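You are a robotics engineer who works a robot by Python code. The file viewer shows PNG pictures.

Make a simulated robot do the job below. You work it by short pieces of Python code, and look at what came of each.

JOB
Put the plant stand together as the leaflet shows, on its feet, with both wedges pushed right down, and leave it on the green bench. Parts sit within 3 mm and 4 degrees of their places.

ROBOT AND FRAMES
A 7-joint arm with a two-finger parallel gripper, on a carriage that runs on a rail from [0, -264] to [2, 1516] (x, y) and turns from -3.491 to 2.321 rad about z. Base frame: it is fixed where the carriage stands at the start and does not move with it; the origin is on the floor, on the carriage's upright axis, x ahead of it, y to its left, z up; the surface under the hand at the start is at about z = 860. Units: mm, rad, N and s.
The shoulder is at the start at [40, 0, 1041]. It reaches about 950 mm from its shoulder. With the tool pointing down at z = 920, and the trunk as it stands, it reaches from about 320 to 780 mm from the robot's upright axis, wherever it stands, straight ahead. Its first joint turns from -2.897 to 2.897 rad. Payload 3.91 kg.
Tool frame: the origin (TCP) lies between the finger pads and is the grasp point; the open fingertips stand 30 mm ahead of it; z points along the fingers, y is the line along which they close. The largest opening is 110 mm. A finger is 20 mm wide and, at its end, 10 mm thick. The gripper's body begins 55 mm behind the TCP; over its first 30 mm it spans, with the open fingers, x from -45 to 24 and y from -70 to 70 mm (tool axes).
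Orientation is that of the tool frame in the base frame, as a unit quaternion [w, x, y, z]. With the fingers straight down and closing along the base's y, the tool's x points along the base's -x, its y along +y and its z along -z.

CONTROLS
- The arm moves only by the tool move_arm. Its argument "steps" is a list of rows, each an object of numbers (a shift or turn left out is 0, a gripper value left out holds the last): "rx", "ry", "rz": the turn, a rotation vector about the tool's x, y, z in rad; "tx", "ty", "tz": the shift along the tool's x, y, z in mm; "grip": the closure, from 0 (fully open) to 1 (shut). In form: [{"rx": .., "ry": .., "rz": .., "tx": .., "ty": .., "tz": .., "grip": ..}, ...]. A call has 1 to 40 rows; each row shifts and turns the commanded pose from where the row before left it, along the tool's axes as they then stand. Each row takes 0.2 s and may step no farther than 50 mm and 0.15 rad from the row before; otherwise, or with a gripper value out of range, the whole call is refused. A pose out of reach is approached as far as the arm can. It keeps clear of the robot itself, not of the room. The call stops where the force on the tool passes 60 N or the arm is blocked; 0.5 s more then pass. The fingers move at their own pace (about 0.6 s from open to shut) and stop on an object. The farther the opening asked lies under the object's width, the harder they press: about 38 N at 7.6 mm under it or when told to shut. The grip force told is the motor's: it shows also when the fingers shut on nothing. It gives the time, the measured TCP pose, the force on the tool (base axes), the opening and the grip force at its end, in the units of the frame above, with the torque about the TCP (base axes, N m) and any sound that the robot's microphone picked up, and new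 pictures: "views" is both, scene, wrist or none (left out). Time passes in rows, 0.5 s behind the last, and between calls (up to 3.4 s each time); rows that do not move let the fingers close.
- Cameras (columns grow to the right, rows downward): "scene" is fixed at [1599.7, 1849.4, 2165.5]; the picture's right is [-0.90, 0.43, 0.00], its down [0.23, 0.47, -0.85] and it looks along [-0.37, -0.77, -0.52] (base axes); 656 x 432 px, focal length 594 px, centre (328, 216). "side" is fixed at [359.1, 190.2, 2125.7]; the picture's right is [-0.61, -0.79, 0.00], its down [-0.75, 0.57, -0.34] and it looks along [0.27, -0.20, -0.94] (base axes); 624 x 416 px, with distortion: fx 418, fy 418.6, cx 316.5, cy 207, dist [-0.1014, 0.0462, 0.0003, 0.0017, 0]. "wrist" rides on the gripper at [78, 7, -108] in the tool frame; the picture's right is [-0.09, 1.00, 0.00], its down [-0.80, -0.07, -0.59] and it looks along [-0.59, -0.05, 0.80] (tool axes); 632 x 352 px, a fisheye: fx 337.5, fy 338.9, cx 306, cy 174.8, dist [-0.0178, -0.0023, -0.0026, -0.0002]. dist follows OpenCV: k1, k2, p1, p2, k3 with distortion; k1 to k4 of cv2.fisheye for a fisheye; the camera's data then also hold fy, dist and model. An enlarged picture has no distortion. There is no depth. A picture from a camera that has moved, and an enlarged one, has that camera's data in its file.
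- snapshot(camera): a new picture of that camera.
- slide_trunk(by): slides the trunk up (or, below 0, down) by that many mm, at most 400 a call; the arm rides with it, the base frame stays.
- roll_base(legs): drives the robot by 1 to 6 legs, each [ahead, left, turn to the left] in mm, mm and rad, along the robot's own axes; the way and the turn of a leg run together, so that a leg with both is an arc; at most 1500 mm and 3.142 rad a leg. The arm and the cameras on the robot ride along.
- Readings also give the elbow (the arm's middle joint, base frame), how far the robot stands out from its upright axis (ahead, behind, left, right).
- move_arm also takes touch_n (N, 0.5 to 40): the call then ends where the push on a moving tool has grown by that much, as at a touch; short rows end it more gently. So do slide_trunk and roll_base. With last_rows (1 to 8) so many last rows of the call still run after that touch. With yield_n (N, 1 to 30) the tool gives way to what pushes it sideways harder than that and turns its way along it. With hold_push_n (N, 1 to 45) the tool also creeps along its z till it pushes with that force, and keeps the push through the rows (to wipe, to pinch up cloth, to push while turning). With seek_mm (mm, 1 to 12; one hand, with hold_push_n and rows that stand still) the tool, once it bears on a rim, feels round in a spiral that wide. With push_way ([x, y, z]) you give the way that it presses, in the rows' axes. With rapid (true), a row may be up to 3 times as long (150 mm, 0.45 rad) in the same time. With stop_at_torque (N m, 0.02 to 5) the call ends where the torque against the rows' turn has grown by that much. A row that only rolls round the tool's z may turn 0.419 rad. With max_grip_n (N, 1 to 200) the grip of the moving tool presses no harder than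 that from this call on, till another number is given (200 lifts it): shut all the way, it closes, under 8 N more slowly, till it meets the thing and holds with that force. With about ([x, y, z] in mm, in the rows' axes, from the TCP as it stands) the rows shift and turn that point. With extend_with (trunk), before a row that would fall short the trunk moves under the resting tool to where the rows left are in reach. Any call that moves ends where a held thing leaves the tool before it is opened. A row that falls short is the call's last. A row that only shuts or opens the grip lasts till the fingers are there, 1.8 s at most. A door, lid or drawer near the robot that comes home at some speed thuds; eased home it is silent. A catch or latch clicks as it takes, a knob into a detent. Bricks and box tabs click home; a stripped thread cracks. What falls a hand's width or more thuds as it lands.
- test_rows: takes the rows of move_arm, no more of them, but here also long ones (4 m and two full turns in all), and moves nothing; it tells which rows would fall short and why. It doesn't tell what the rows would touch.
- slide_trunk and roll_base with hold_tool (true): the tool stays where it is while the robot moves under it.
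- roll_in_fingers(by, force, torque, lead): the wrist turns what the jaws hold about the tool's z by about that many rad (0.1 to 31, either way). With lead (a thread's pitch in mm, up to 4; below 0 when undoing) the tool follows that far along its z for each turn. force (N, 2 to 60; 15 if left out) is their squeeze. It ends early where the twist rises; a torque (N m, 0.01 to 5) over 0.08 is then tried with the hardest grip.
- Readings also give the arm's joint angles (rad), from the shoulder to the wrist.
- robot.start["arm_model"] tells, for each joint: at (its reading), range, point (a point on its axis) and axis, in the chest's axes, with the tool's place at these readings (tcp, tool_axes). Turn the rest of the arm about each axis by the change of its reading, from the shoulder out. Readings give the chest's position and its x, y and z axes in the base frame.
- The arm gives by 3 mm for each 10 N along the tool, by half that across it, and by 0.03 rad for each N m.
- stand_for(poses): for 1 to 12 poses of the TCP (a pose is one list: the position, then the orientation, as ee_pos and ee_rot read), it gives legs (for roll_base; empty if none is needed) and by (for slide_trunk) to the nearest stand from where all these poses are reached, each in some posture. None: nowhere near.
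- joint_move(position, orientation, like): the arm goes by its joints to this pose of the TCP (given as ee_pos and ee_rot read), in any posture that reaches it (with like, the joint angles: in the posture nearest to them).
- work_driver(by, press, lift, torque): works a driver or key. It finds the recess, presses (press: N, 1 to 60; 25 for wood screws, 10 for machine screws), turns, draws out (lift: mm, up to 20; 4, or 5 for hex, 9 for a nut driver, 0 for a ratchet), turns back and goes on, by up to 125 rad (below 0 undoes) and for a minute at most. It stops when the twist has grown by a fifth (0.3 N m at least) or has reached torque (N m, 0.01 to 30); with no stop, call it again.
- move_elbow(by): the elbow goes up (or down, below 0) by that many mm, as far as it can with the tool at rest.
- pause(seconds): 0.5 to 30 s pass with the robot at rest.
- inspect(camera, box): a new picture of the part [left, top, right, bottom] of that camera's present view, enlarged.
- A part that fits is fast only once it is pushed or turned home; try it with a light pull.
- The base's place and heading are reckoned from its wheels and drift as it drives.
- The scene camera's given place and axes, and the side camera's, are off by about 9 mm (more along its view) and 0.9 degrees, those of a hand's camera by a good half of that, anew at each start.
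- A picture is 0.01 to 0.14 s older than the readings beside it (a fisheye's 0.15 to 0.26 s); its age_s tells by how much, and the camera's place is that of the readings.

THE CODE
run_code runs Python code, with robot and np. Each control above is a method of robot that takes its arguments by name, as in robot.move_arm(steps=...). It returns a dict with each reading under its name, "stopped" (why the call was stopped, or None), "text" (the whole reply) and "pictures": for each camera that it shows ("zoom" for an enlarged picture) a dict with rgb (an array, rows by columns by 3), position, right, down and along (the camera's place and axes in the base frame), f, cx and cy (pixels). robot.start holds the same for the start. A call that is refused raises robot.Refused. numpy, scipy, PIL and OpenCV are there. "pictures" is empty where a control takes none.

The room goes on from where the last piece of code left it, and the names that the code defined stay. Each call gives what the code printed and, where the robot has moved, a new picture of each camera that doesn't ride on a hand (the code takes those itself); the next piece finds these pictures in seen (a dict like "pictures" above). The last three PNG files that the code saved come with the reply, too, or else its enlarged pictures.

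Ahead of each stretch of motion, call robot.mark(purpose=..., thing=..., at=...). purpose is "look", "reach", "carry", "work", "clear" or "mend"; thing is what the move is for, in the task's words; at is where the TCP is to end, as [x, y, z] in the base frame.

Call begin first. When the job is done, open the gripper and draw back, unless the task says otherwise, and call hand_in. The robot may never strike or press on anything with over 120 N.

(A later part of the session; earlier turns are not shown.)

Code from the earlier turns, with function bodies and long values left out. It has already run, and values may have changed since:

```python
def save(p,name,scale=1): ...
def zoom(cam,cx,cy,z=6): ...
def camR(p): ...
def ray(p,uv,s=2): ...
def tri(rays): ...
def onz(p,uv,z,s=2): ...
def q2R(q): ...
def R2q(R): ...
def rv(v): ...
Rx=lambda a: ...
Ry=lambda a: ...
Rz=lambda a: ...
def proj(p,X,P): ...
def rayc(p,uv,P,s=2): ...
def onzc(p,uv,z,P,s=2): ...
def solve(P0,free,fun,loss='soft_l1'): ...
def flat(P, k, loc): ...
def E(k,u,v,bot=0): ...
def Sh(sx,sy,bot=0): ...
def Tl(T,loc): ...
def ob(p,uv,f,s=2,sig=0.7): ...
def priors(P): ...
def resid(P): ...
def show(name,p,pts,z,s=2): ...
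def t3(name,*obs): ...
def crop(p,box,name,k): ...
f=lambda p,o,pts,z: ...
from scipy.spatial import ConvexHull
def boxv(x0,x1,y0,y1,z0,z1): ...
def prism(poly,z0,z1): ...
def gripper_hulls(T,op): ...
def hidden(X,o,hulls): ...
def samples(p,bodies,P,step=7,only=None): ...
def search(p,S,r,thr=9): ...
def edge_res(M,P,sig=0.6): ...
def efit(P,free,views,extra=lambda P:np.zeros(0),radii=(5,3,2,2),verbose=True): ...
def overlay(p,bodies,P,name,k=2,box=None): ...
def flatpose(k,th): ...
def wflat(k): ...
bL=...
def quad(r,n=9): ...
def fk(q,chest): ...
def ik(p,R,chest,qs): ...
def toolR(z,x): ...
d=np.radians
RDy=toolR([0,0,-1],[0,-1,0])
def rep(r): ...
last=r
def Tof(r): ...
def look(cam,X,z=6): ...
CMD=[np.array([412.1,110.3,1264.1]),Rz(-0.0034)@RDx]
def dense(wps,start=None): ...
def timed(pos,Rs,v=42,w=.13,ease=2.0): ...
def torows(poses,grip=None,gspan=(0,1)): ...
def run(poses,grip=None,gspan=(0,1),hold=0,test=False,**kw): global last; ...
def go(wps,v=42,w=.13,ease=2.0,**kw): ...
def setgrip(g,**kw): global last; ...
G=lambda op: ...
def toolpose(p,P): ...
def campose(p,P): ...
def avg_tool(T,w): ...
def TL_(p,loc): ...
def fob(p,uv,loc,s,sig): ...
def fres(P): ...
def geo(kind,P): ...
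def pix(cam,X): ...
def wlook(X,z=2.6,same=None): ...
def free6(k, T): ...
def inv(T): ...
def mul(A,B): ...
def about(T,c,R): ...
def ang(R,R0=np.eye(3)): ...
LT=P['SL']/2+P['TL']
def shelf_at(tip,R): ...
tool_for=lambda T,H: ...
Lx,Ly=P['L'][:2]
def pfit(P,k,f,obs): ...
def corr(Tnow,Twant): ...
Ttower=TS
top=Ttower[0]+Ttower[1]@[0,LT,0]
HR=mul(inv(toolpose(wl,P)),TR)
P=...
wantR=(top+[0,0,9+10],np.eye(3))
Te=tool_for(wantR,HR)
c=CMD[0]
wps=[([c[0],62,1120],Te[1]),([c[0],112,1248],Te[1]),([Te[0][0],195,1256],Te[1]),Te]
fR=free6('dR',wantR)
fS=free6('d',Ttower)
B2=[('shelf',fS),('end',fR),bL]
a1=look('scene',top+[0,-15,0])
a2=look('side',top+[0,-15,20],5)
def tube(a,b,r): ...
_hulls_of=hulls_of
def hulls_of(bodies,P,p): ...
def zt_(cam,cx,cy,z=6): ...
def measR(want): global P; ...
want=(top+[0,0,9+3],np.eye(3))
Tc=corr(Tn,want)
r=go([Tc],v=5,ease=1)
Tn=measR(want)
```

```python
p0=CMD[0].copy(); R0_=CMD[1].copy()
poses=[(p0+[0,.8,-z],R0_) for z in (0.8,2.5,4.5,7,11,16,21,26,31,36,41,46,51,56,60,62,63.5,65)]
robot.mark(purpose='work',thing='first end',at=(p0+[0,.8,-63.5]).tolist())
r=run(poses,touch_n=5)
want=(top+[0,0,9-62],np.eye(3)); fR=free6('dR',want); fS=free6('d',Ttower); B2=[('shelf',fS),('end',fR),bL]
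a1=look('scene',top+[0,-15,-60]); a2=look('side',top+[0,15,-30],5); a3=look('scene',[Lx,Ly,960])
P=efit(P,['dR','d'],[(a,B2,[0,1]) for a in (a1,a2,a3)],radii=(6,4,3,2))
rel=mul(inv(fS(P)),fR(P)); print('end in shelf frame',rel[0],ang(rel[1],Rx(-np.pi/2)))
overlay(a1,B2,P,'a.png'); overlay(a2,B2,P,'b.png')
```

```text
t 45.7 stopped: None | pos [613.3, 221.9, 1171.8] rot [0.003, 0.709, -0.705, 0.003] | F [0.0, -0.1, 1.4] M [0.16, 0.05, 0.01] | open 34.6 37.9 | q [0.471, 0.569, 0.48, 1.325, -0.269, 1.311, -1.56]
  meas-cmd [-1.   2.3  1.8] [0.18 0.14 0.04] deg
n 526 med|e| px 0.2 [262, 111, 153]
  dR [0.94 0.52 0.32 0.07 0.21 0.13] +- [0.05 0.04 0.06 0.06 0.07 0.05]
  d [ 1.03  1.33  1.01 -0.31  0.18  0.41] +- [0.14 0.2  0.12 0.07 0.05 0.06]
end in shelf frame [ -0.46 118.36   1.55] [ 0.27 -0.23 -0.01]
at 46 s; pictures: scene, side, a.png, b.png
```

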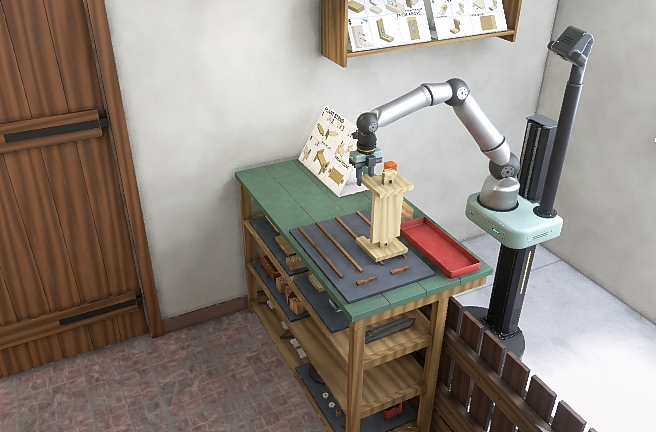

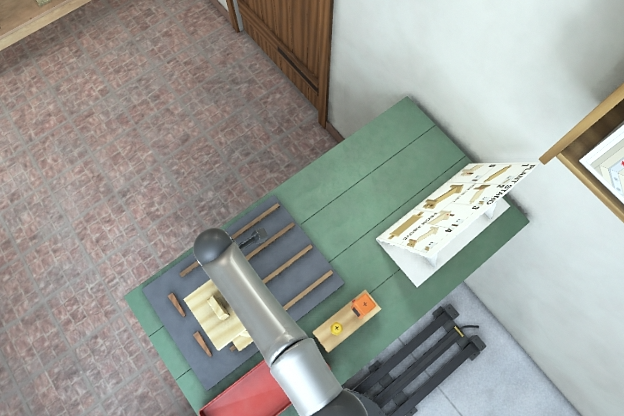

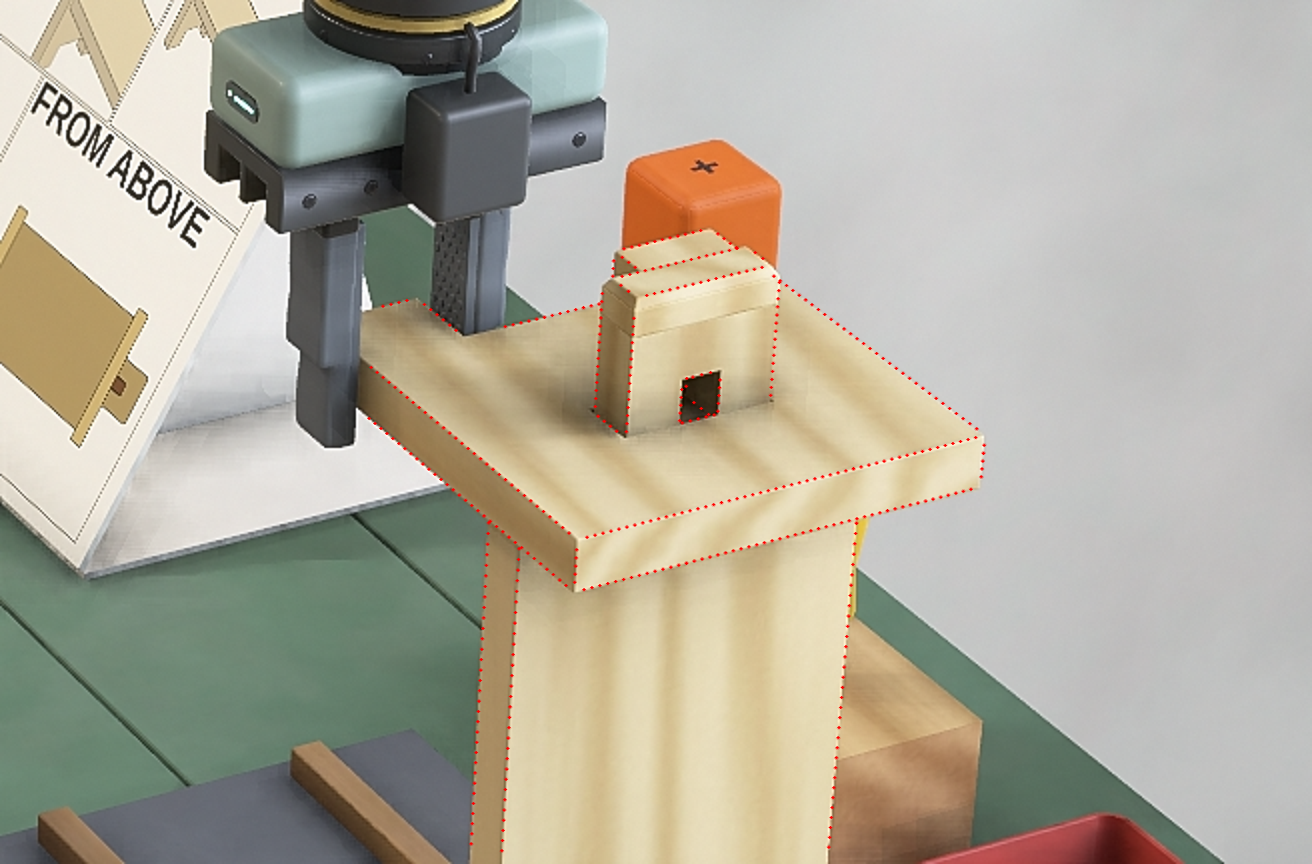

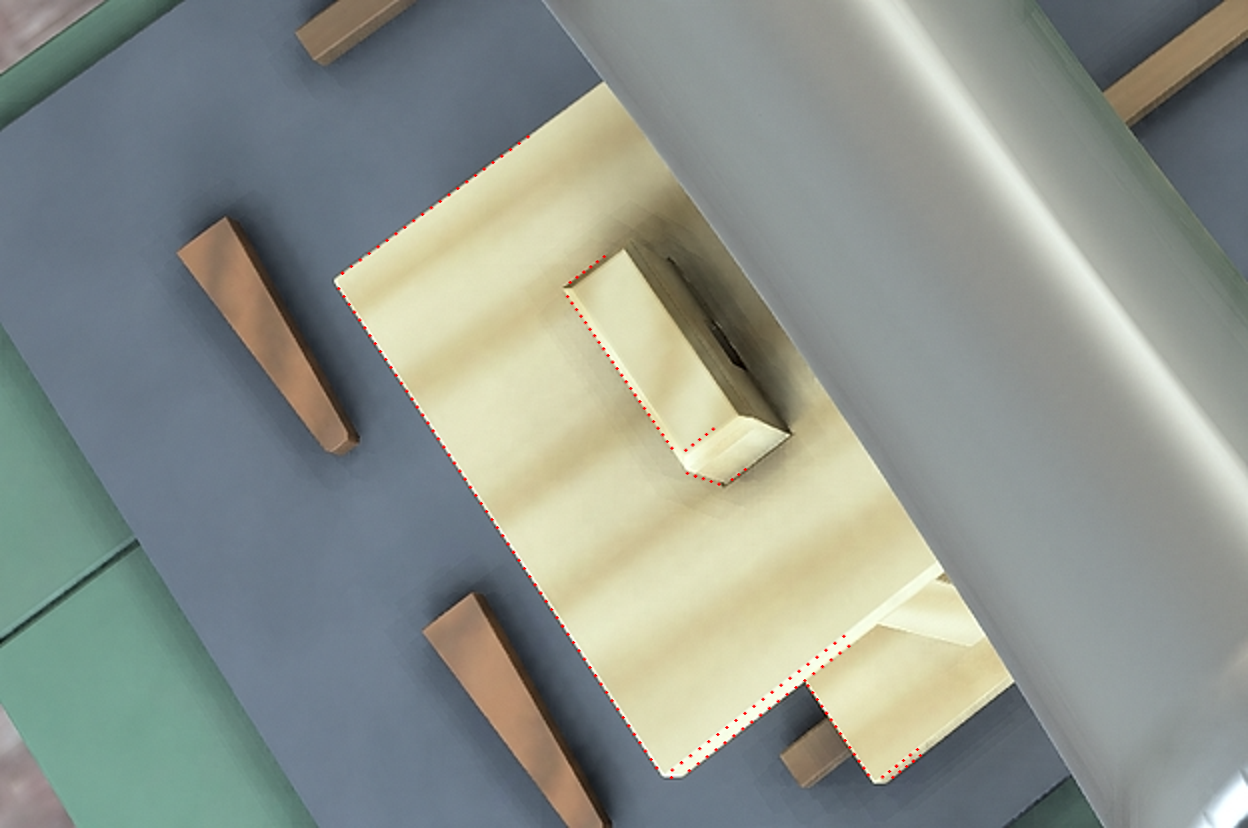

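```python
def boxpts(x0,x1,y0,y1,z0,z1,s=6):
    g=[np.linspace(a,b,max(2,int((b-a)/s)+1)) for a,b in ((x0,x1),(y0,y1),(z0,z1))]
    X=np.array(np.meshgrid(*g)).reshape(3,-1).T
    m=(X[:,0]==x0)|(X[:,0]==x1)|(X[:,1]==y0)|(X[:,1]==y1)|(X[:,2]==z0)|(X[:,2]==z1); return X[m]
def gpts(op):
    h=op/2; return {'fing':np.r_[boxpts(-10,10,h,h+10,5,30,4),boxpts(-10,10,-h-10,-h,5,30,4),boxpts(-11,11,h,h+15,-55,5,5),boxpts(-11,11,-h-15,-h,-55,5,5)],
      'body':np.r_[boxpts(-24,24,-62,62,-112,-55),boxpts(-45,-24,-18,18,-100,-55),boxpts(-40,40,-40,40,-245,-112,10)],'cam':boxpts(55,104,-12,26,-135,-90)}
FIX=[boxv(235,836,-600,551,800,860),boxv(461,821,-5,494,860,869.5),boxv(340,404,-31,155,860,927),boxv(348,396,-3,47,927,1086),boxv(352,392,100,140,927,1050),np.array([[505,y,860] for y in (-590,-169)]+[[313,y,860] for y in (-590,-169)]+[[352,y,1123] for y in (-590,-169)],float),boxv(255,440,160,545,860,897)]
FIXN=['bench','mat','block','driver','screwdriver','leaflet','tray']
def clear(poses,op,bodies,fixed=True):
    H=[(kind+str(i),ConvexHull(v@f(P)[1].T+f(P)[0]).equations) for i,(kind,f) in enumerate(bodies) for v in geo(kind,P)[1]()]
    if fixed: H+=[(n,ConvexHull(v).equations) for n,v in zip(FIXN,FIX)]
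    out={}
    for k,X in gpts(op).items():
        best=(1e9,)
        for i,(p,R) in enumerate(poses):
            W=X@R.T+p
            for n,eq in H:
                dd=(W@eq[:,:3].T+eq[:,3]).max(1).min()
                if dd<best[0]: best=(round(float(dd),1),n,i)
        out[k]=best
    print('clearance',out,'of',len(poses))
def fine(wps,start=None):
    pos,Rs=dense(wps,start); return [(pos[i],Rs[i].as_matrix()) for i in range(0,400,7)]+[(pos[-1],Rs[-1].as_matrix())]
RL=Rx(d(-80))@RDy
gpt=top+[0,0,-18]; gL=gpt-9*RL[:,2]; preL=gL-52*RL[:,2]
c=CMD[0]
wps=[(c+[0,0,48],CMD[1]),([596,268,1282],Rx(d(-20))@RDy),([567,362,1262],Rx(d(-58))@RDy),(preL,RL)]
clear(fine(wps)[4:],64,B2); clear(fine([(gL,RL)],(preL,RL)),72,B2); go(wps,test=True)
```

```text
clearance {'fing': (5.0, 'end1', 0), 'body': (44.4, 'shelf0', 0), 'cam': (106.2, 'end1', 54)} of 55
clearance {'fing': (9.3, 'shelf0', 43), 'body': (12.2, 'end1', 57), 'cam': (82.4, 'shelf0', 57)} of 59
14 rows: every row is in reach
at 46 s; pictures: scene, side
```

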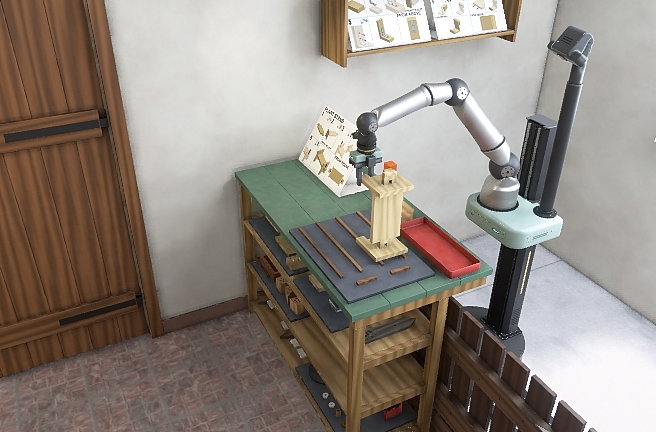

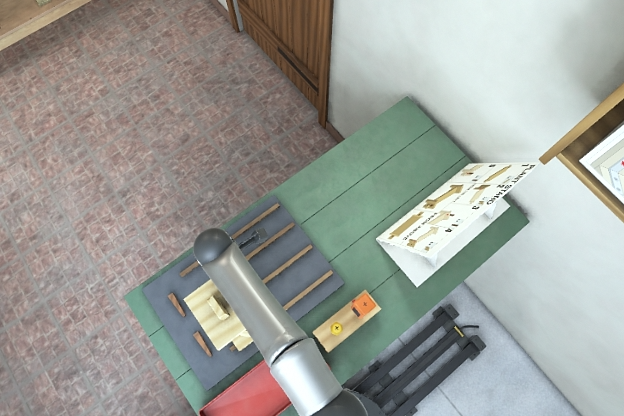

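```python
robot.mark(purpose='clear',thing='first end',at=(CMD[0]+[0,0,48]).tolist())
setgrip(G(60))
def measT(extra=()):
    global P
    a1=look('scene',top+[0,-15,-60]); a2=look('side',top+[0,15,-30],5); a3=look('scene',[Lx,Ly,960])
    P=efit(P,['dR','d'],[(a,B2,[0,1]) for a in (a1,a2,a3)],lambda P:np.r_[P['d']/5,P['dR']/5],radii=(7,4,3,2))
    rel=mul(inv(fS(P)),fR(P)); T=fS(P); print('end in shelf frame',rel[0],ang(rel[1],Rx(-np.pi/2)),'top',T[0]+T[1]@[0,LT,0],ang(T[1],Rx(np.pi/2)))
    overlay(a1,B2,P,'a.png'); overlay(a2,B2,P,'b.png')
measT()
```

```text
t 46.2 stopped: None | pos [614.1, 222.0, 1170.6] rot [0.002, 0.709, -0.705, 0.006] | F [-0.8, -0.8, -0.2] M [0.04, 0.0, -0.03] | open 59.5 0.1 | q [0.473, 0.564, 0.48, 1.335, -0.271, 1.299, -1.559]
n 532 med|e| px 0.18 [272, 112, 148]
  dR [0.47 0.21 0.59 2.06 0.1  0.13] +- [0.05 0.04 0.06 0.05 0.06 0.05]
  d [ 0.78  1.13  0.97 -0.26  0.11  0.46] +- [0.14 0.21 0.12 0.07 0.05 0.06]
end in shelf frame [ -0.54 118.67   1.56] [ 2.21 -0.28  0.03] top [ 561.79  299.63 1214.29] [-0.15  0.13  0.41]
at 46 s; pictures: scene, side, a.png, b.png
```

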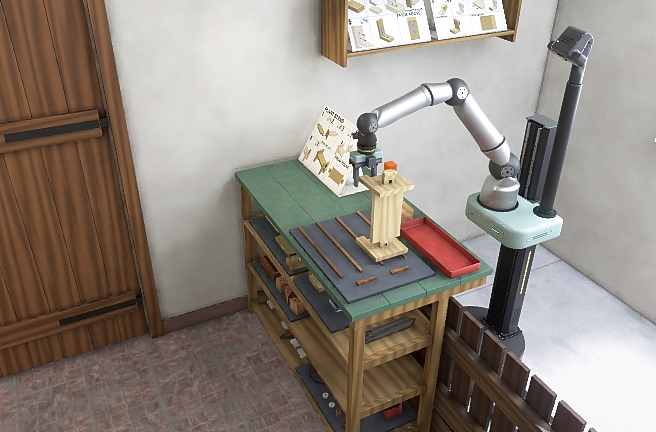

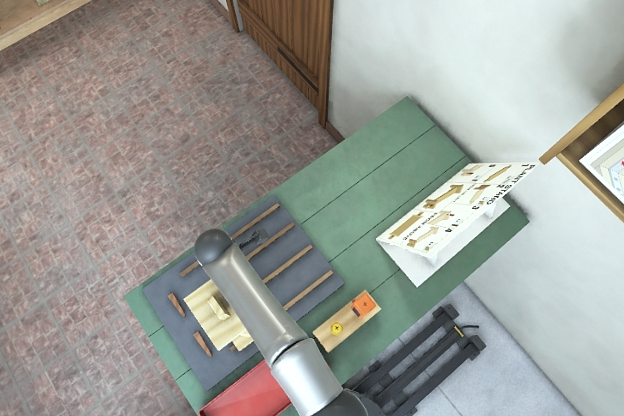

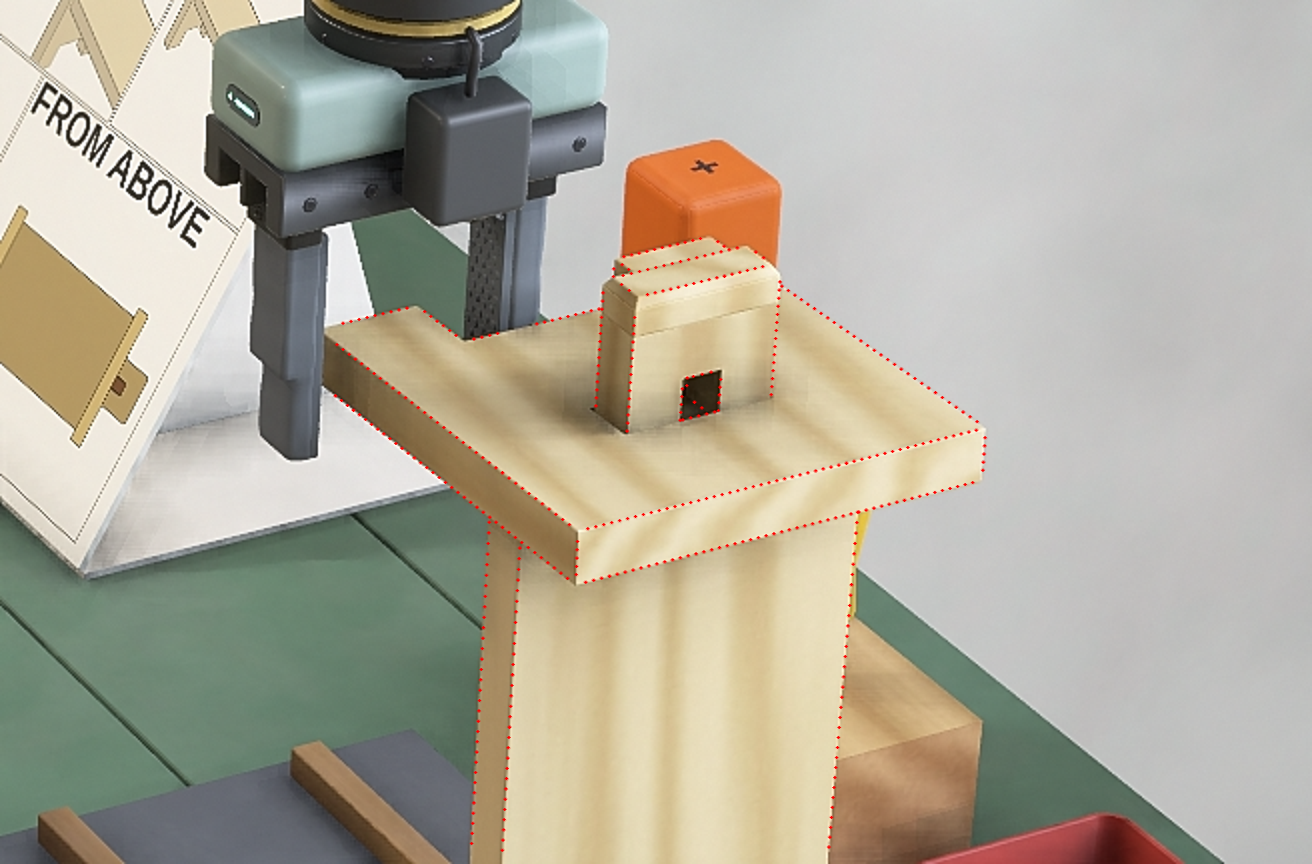

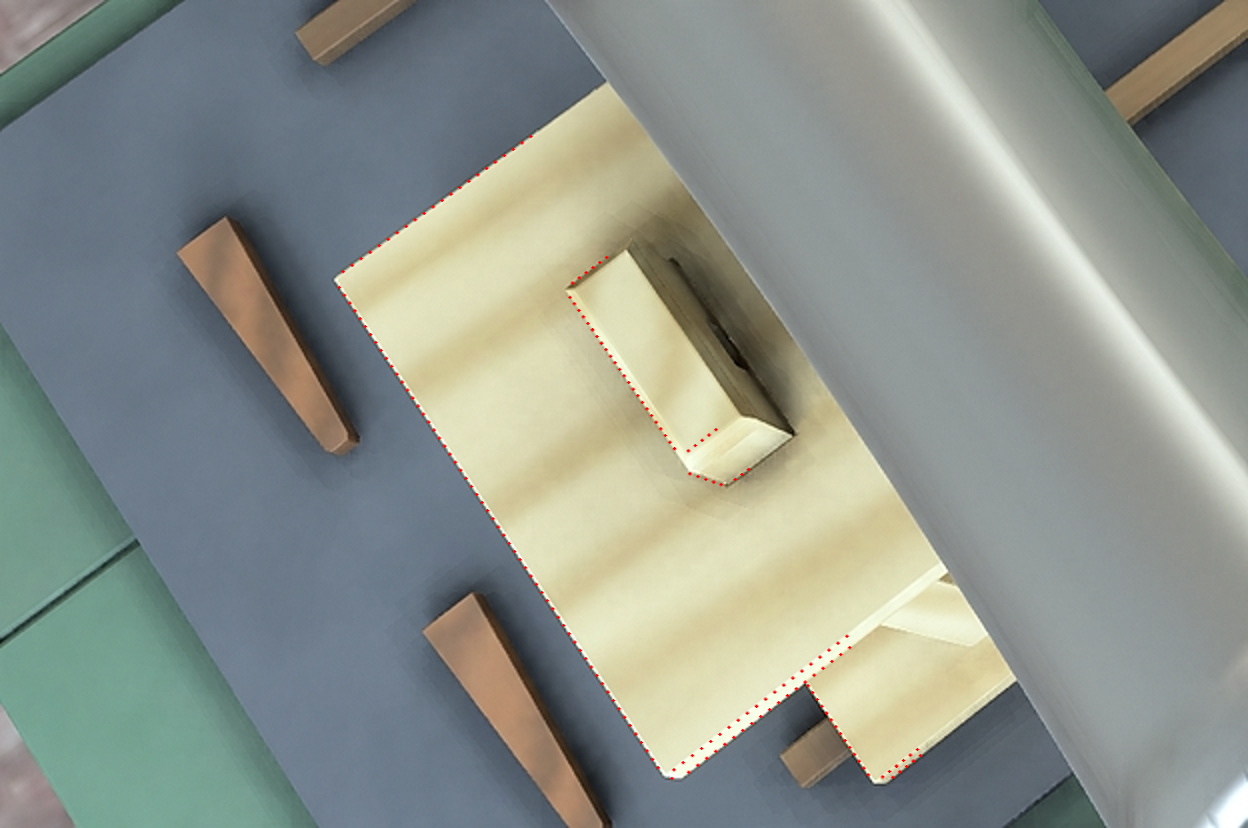

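```python
c=CMD[0]
wps=[(c+[0,-2,48],CMD[1]),([596,268,1282],Rx(d(-20))@RDy),([567,362,1262],Rx(d(-58))@RDy),(preL,RL)]
robot.mark(purpose='reach',thing='shelf',at=preL.tolist())
r=go(wps,grip=G(74),gspan=(.4,1),v=34)
fS=free6('d',Ttower); fR=free6('dR',(top+[0,0,9-62],Rx(d(2)))); B2=[('shelf',fS),('end',fR),bL]
a1=look('scene',top+[0,-15,-60]); a2=look('side',top+[0,-15,-30],5); a3=look('scene',[Lx,Ly,960])
P=efit(P,['dR','d'],[(a,B2,[0,1]) for a in (a1,a2,a3)],lambda P:np.r_[P['d']/5,P['dR']/5],radii=(5,4,3,2))
T=fS(P); print('top',T[0]+T[1]@[0,LT,0],ang(T[1],Rx(np.pi/2)))
wn=wlook(top+[0,0,-20],2); P=efit(P,[wn['ep']],[(wn,B2,[0,1])],lambda P:P[wn['ep']]/3,radii=(16,10,6,3)); print(toolpose(wn,P)[0],CMD[0],ang(toolpose(wn,P)[1],CMD[1]))
overlay(a2,B2,P,'a.png'); overlay(wn,B2,P,'b.png')
```

```text
t 49.7 stopped: None | pos [558.8, 359.6, 1205.8] rot [-0.454, -0.539, 0.543, -0.457] | F [-0.3, 0.4, 0.6] M [-0.02, 0.0, 0.02] | open 73.7 0.2 | q [-0.368, 0.641, 0.098, 1.541, -1.206, 1.859, -0.848]
  meas-cmd [-1.9  1.8 -0.1] [-0.19 -0.39 -0.09] deg
n 602 med|e| px 0.2 [200, 259, 143]
  dR [ 0.51 -0.09  0.58  0.12  0.13  0.12] +- [0.04 0.04 0.1  0.07 0.08 0.03]
  d [ 0.   -0.22  0.2   0.08 -0.03  0.36] +- [0.08 0.09 0.16 0.04 0.04 0.07]
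top [ 560.57  297.26 1213.52] [ 0.19 -0.02  0.31]
n 170 med|e| px 0.17 [170]
  e13 [ 0.3   1.25  0.13 -0.02 -0.12  0.04] +- [0.19 0.2  0.25 0.1  0.11 0.12]
[ 559.7   361.14 1205.4 ] [ 560.66  357.79 1205.92] [-0.17 -0.49 -0.03]
at 50 s; pictures: scene, side, a.png, b.png
```

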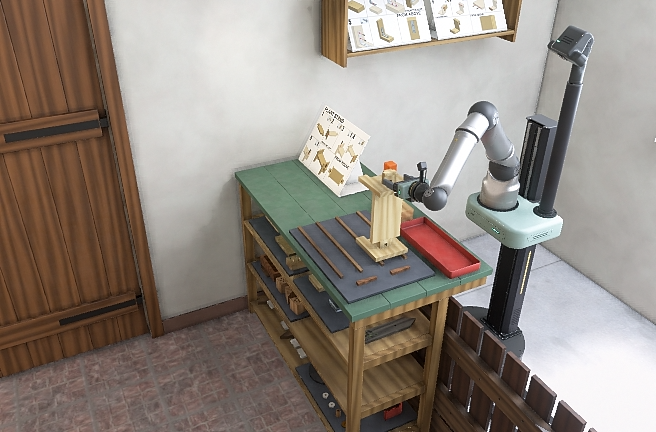

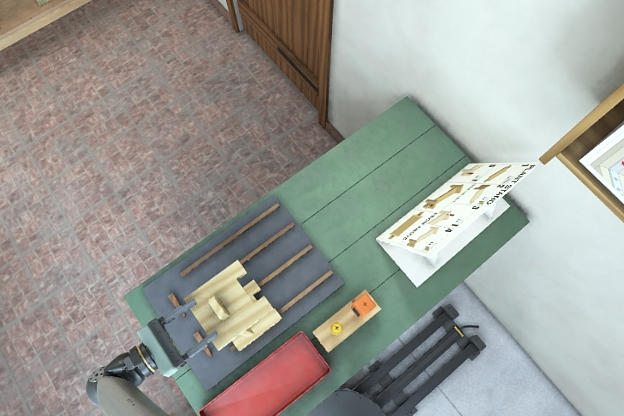

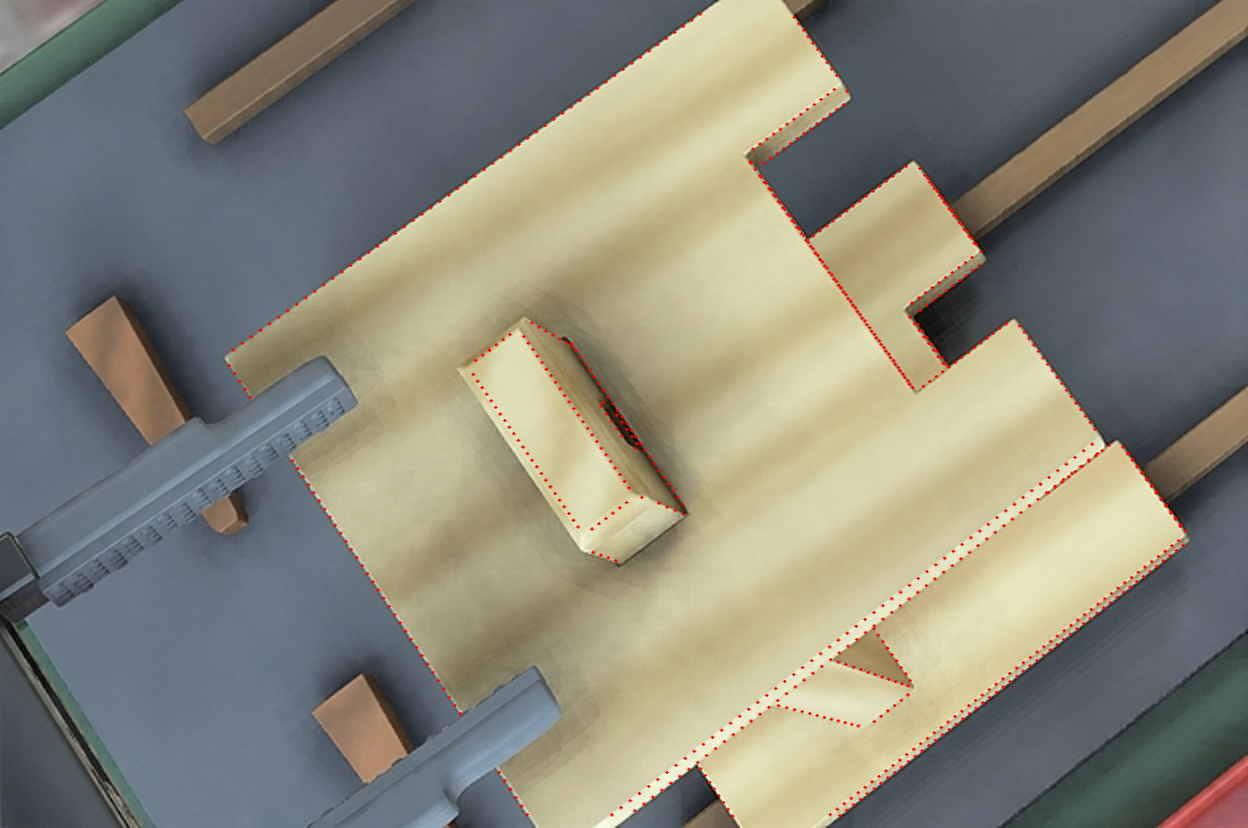

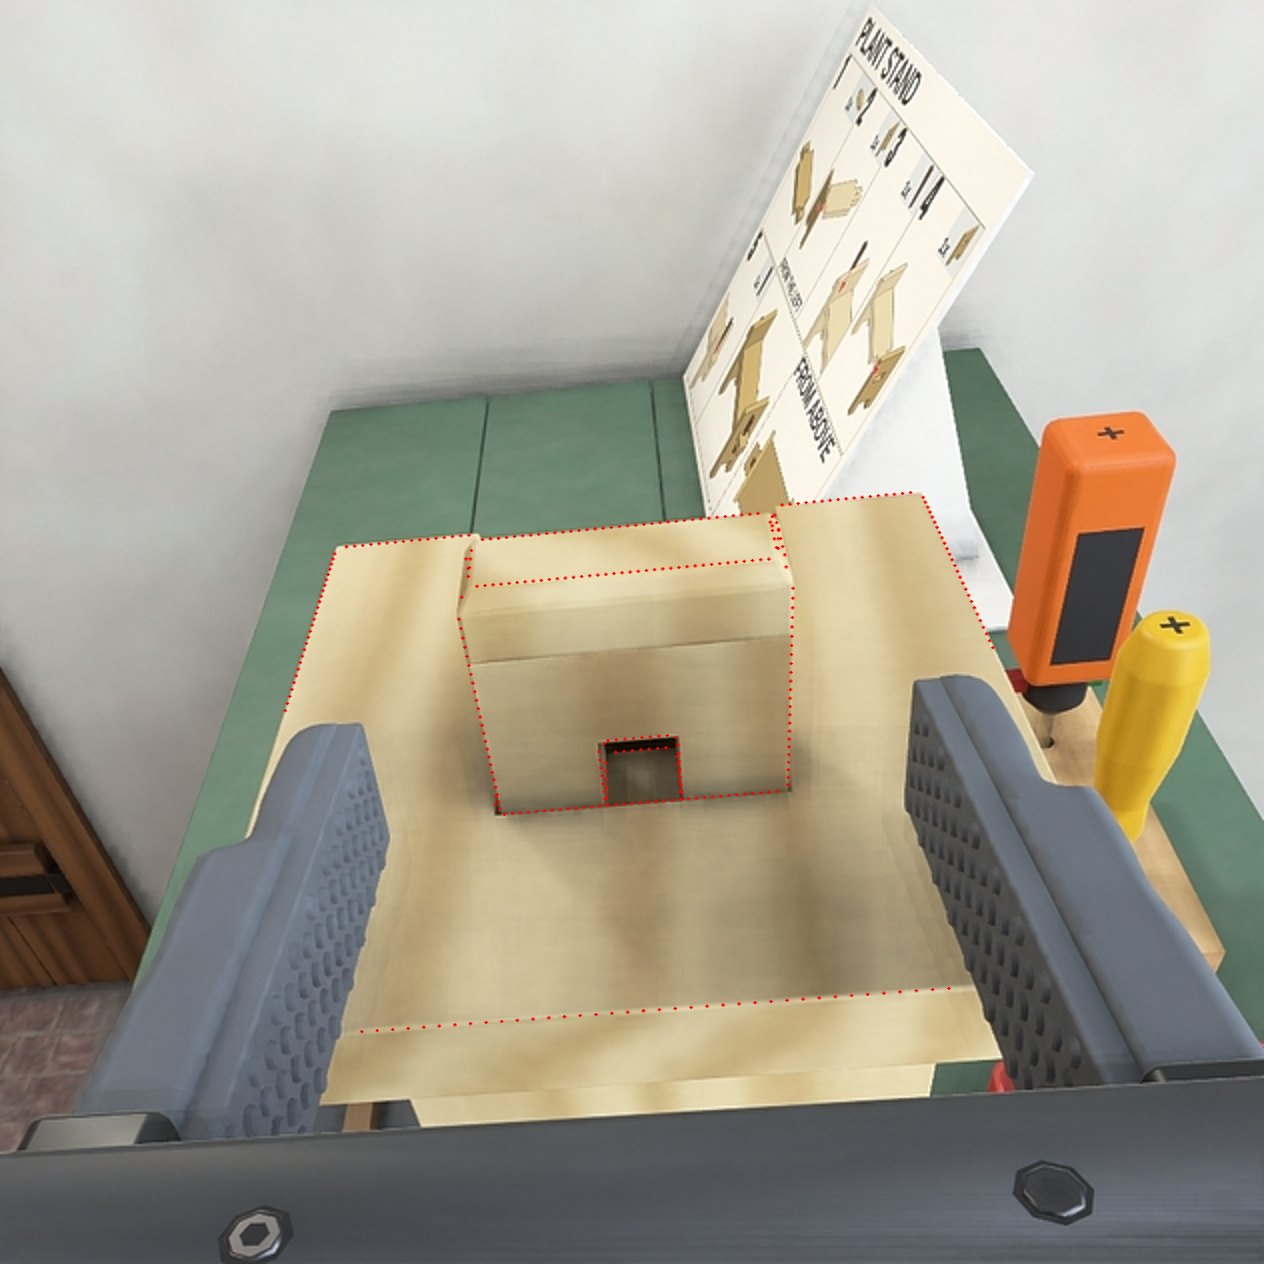

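```python
CMD[1]=rv(d([-.15,-.15,-.08]))@CMD[1]; CMD[0]=toolpose(wn,P)[0].copy()
Tt=fS(P); top2=Tt[0]+Tt[1]@[0,LT,0]
gL=top2+[0,0,-18]-9*RL[:,2]
robot.mark(purpose='reach',thing='shelf',at=gL.tolist())
go([(gL,RL)],v=18,ease=1)
setgrip(1)
def measAll(TSg,TAg,TBg,views=None,radii=(7,4,3,2),show=(0,1,2)):
    global P,B3,VV
    fS=free6('d',TSg); fA=free6('dR',TAg); fB=free6('dL',TBg); B3=[('shelf',fS),('end',fA),('end',fB)]
    VV=views or [look('scene',TBg[0]+TBg[1]@[0,-20,0]),look('side',TBg[0]+TBg[1]@[0,-10,20],5),look('scene',TAg[0]+TAg[1]@[0,-20,-15]),look('side',TAg[0]+TAg[1]@[0,-20,0],5)]
    def ex(P):  # tenons run through the mortises
        out=[P['d']/8,P['dR']/8,P['dL']/8]
        for f in (fA,fB):
            rel=mul(inv(fS(P)),f(P)); out+=[quad(rel[0][[0,2]]/.4)]
        return np.concatenate(out)
    P=efit(P,['d','dR','dL'],[(a,B3) for a in VV],ex,radii=radii,verbose=False)
    TS,TA,TB=fS(P),fA(P),fB(P)
    for n,T in (('A',TA),('B',TB)):
        rel=mul(inv(TS),T); print(n,'in shelf',rel[0].round(1),ang(rel[1],Rx(-np.pi/2)),'at',T[0].round(1),'feet edge',(T[0]+T[1]@[0,-94.4,-9]).round(1))
    print('shelf',TS[0].round(1),ang(TS[1],Rx(np.pi/2)) if TS[1][2,1]>.7 else ang(TS[1],Rx(np.pi)),'nudges',P['d'].round(1),P['dR'].round(1),P['dL'].round(1))
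    for i,n in zip(show,'abc'): overlay(VV[i],B3,P,n+'.png')
    return TS,TA,TB
TS,TA,TB=measAll(Tt,fR(P),bL[1](P),show=())
Tg=tuple(CMD); mort=TB[0].copy(); pivot=np.array([561,TB[0][1]-94.4,881.6]); GAM=2.3
def lay(T,th,lower=False):
    if lower: return about(T,pivot,Rx(d(max(0,th-GAM))))
    return about(about(T,mort,Rx(d(min(th,GAM)))),pivot,Rx(d(max(0,th-GAM))))
poses=[lay(Tg,a) for a in (0.7,2.3,4,6.5,9.5,13,16.5,20,23.5,26.5,28.8,30)]
robot.mark(purpose='carry',thing='plant stand',at=lay(Tg,94.4)[0].tolist())
r=run(poses,hold=2)
TS0,TA0,TB0=TS,TA,TB
TS,TA,TB=measAll(lay(TS0,30),lay(TA0,30),lay(TB0,30,True))
```

```text
t 50.9 stopped: None | pos [561.4, 303.5, 1197.3] rot [0.455, 0.542, -0.541, 0.454] | F [-0.5, 0.2, -0.3] M [-0.02, 0.03, -0.06] | open 73.7 0.1 | q [-0.297, 0.604, 0.066, 1.632, -1.237, 1.756, -0.84]
  meas-cmd [ 0.8 -2.6  0.2] [-0.02  0.11  0.01] deg
t 51.9 stopped: None | pos [561.6, 303.5, 1197.4] rot [0.455, 0.542, -0.541, 0.454] | F [0.1, -0.4, 0.3] M [0.01, -0.03, -0.04] | open 49.9 38.3 | q [-0.297, 0.602, 0.065, 1.632, -1.237, 1.756, -0.84]
A in shelf [  0.2 119.7  -0.2] [ 2.36 -0.17 -0.47] at [ 561.2  297.6 1161.2] feet edge [ 561.3  203.7 1147.9]
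B in shelf [   0.4 -150.8   -0. ] [-0.24 -0.25  0.06] at [561.2 298.4 890.7] feet edge [561.2 204.  881.7]
shelf [ 560.9  297.8 1041.4] [0.21 0.07 0.26] nudges [ 0.3 -0.  -0.   0.   0.1 -0. ] [ 0.1 -0.   0.3  0.5  0.4 -0. ] [-0.1  0.1 -0.1 -0.   0.   0. ]
t 54.8 stopped: None | pos [559.0, 137.6, 1203.7] rot [-0.3, -0.64, 0.641, -0.298] | F [-0.4, -0.5, -4.8] M [-0.15, 0.08, 0.07] | open 49.9 37.9 | q [0.096, 0.403, 0.061, 1.648, -0.965, 1.257, -1.206]
  meas-cmd [-1.6  0.8  1. ] [-0.05  0.11 -0.14] deg
A in shelf [ -0.1 119.7   0. ] [ 2.56 -0.26 -0.23] at [ 560.8  147.2 1169.2] feet edge [ 560.9   71.6 1112. ]
B in shelf [   0.  -151.9    0.1] [-2.57 -0.39 -0.1 ] at [560.8 279.1 931.8] feet edge [560.7 198.7 881.6]
shelf [ 560.8  205.4 1064.6] [29.08 -0.08  0.34] nudges [-0.1 -2.1  0.8 -1.1 -0.1  0. ] [-0.5 -0.2  1.8 -0.9 -0.2 -0.2] [-0.4 -4.2 -1.7 -1.2  0.1 -0. ]
at 55 s; pictures: scene, side, a.png, b.png, c.png
```

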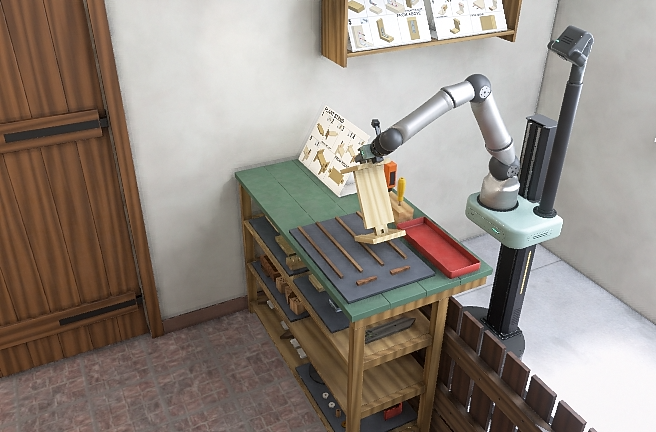

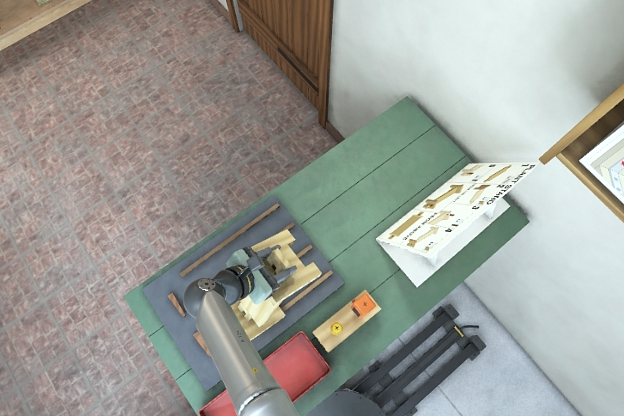

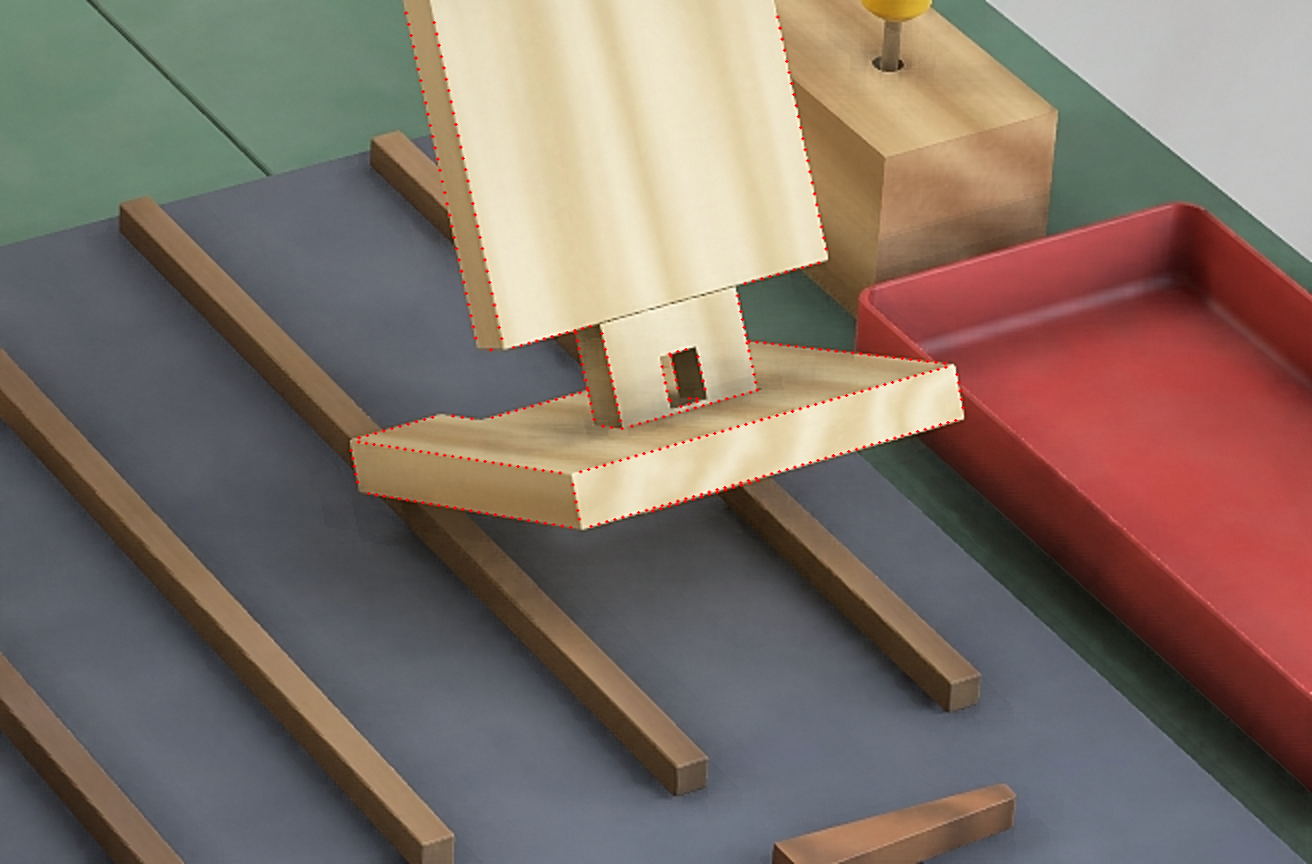

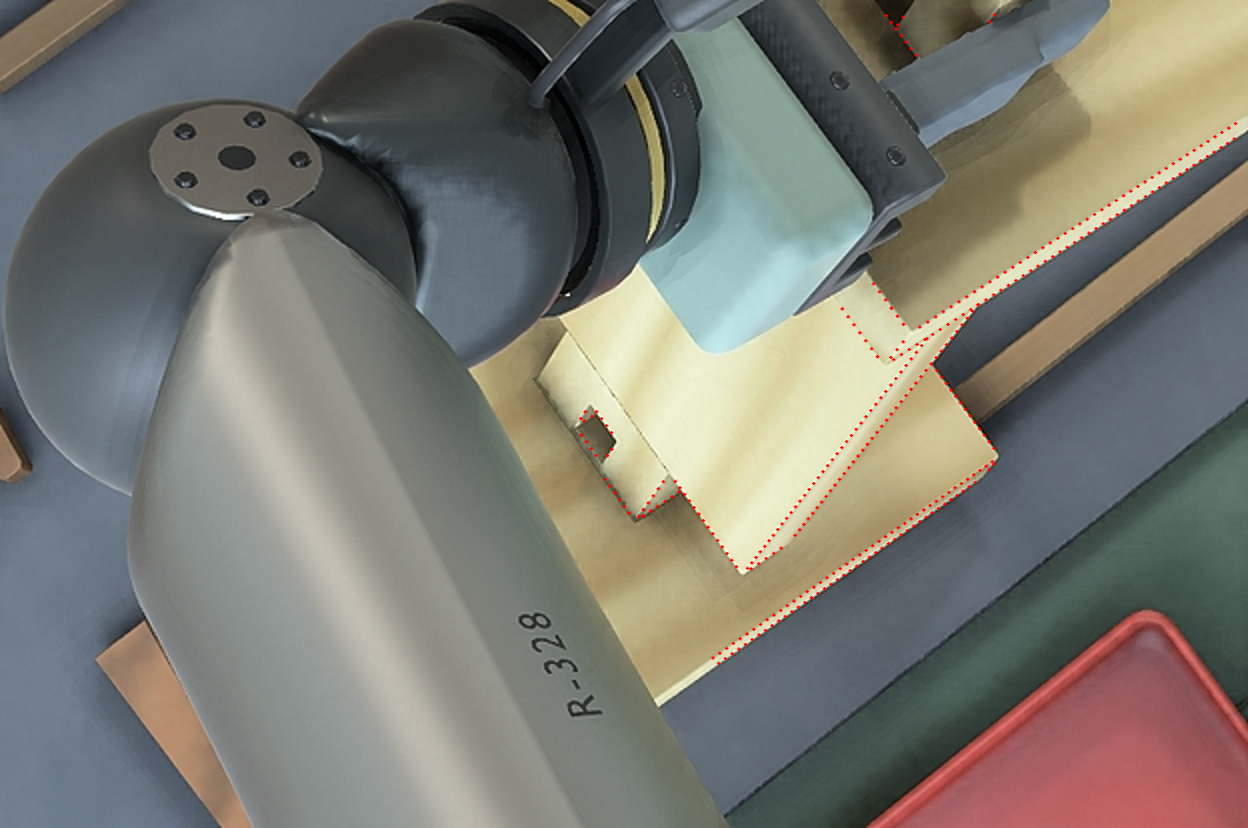

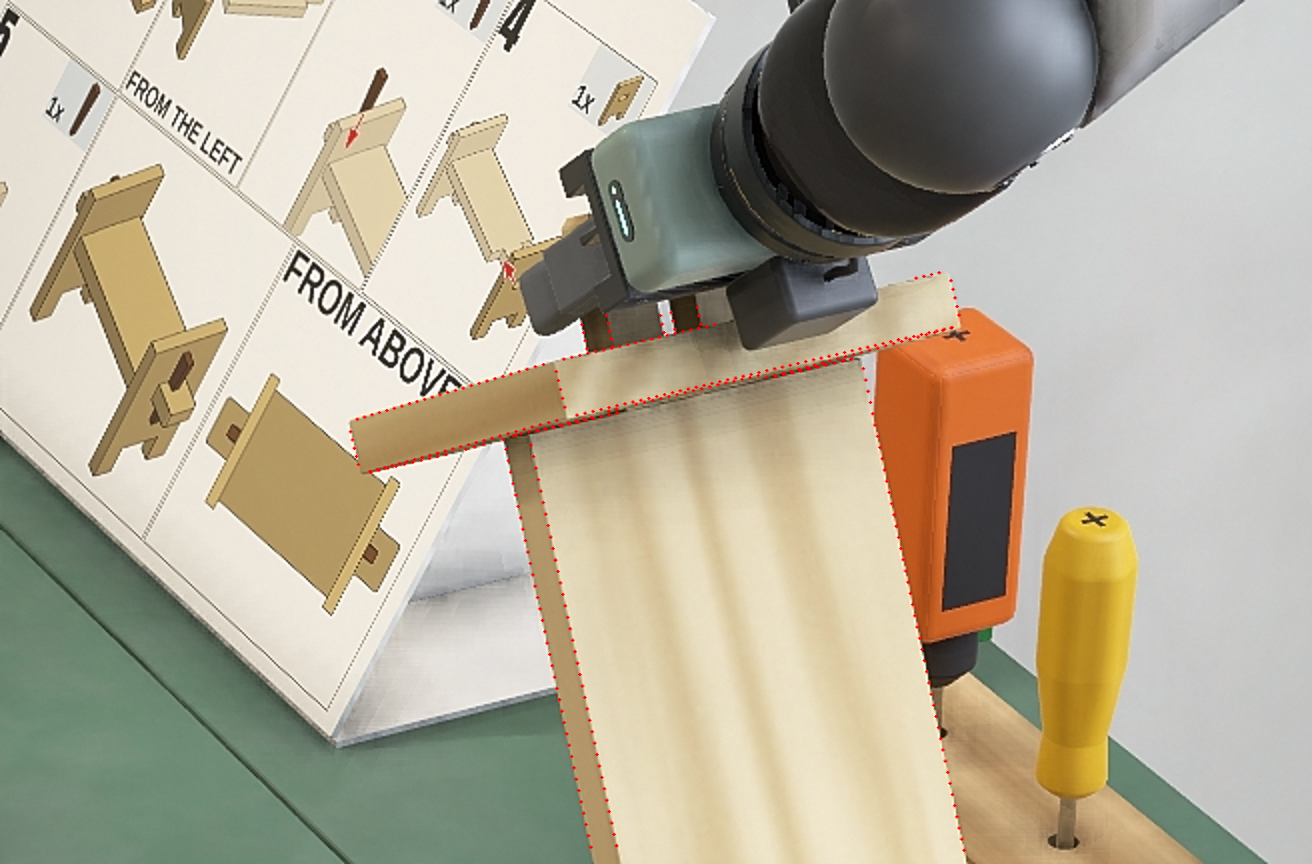

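```python
pivot=TB[0]+TB[1]@[0,-94.4,-9]; Tg=tuple(CMD); th0=29.1
angs=[1,3,6]+list(np.arange(9.5,55.1,3.5))+[58,60,61]
def lay2(T,a,dz=0): t=about(T,pivot,Rx(d(a))); return (t[0]+[0,0,dz],t[1])
poses=[lay2(Tg,a,-min(1,a/20)) for a in angs]
clear(poses[-3:]+[lay2(Tg,66)],50,[])
run(poses,test=True)
r=run(poses,hold=2)
TS1,TA1,TB1=TS,TA,TB
TS,TA,TB=measAll(lay2(TS1,61),lay2(TA1,61),lay2(TB1,61),radii=(10,7,4,3,2))
```

```text
clearance {'fing': (50.0, 'leaflet', 3), 'body': (65.8, 'leaflet', 3), 'cam': (102.8, 'leaflet', 3)} of 4
20 rows: every row is in reach
t 59.3 stopped: None | pos [560.5, -113.1, 981.9] rot [0.069, -0.703, 0.705, 0.067] | F [-0.7, 0.0, -2.1] M [0.11, 0.05, 0.22] | open 49.9 38.2 | q [0.871, 1.093, 0.319, 0.874, -0.14, 1.323, -2.222]
  meas-cmd [-0.1 -0.9 -0.3] [ 0.03 -0.15 -0.18] deg
A in shelf [ -0.  119.7   0.3] [ 0.07  0.04 -0.04] at [561.2 -81.  973.9] feet edge [561.4 -71.3 879.6]
B in shelf [  -0.4 -151.4   -0.1] [-1.14 -0.15 -0.39] at [561.1 190.1 975.9] feet edge [560.9 197.7 881.4]
shelf [561.4  38.7 974.9] [ 0.33 -0.04 -0.06] nudges [ 0.6 -3.2 -1.3  0.3  0.3 -0.1] [ 0.5 -3.2 -2.1 -2.2  0.  -0.3] [ 0.3 -3.7 -0.4  1.7  0.1  0.2]
at 59 s; pictures: scene, side, a.png, b.png, c.png
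```

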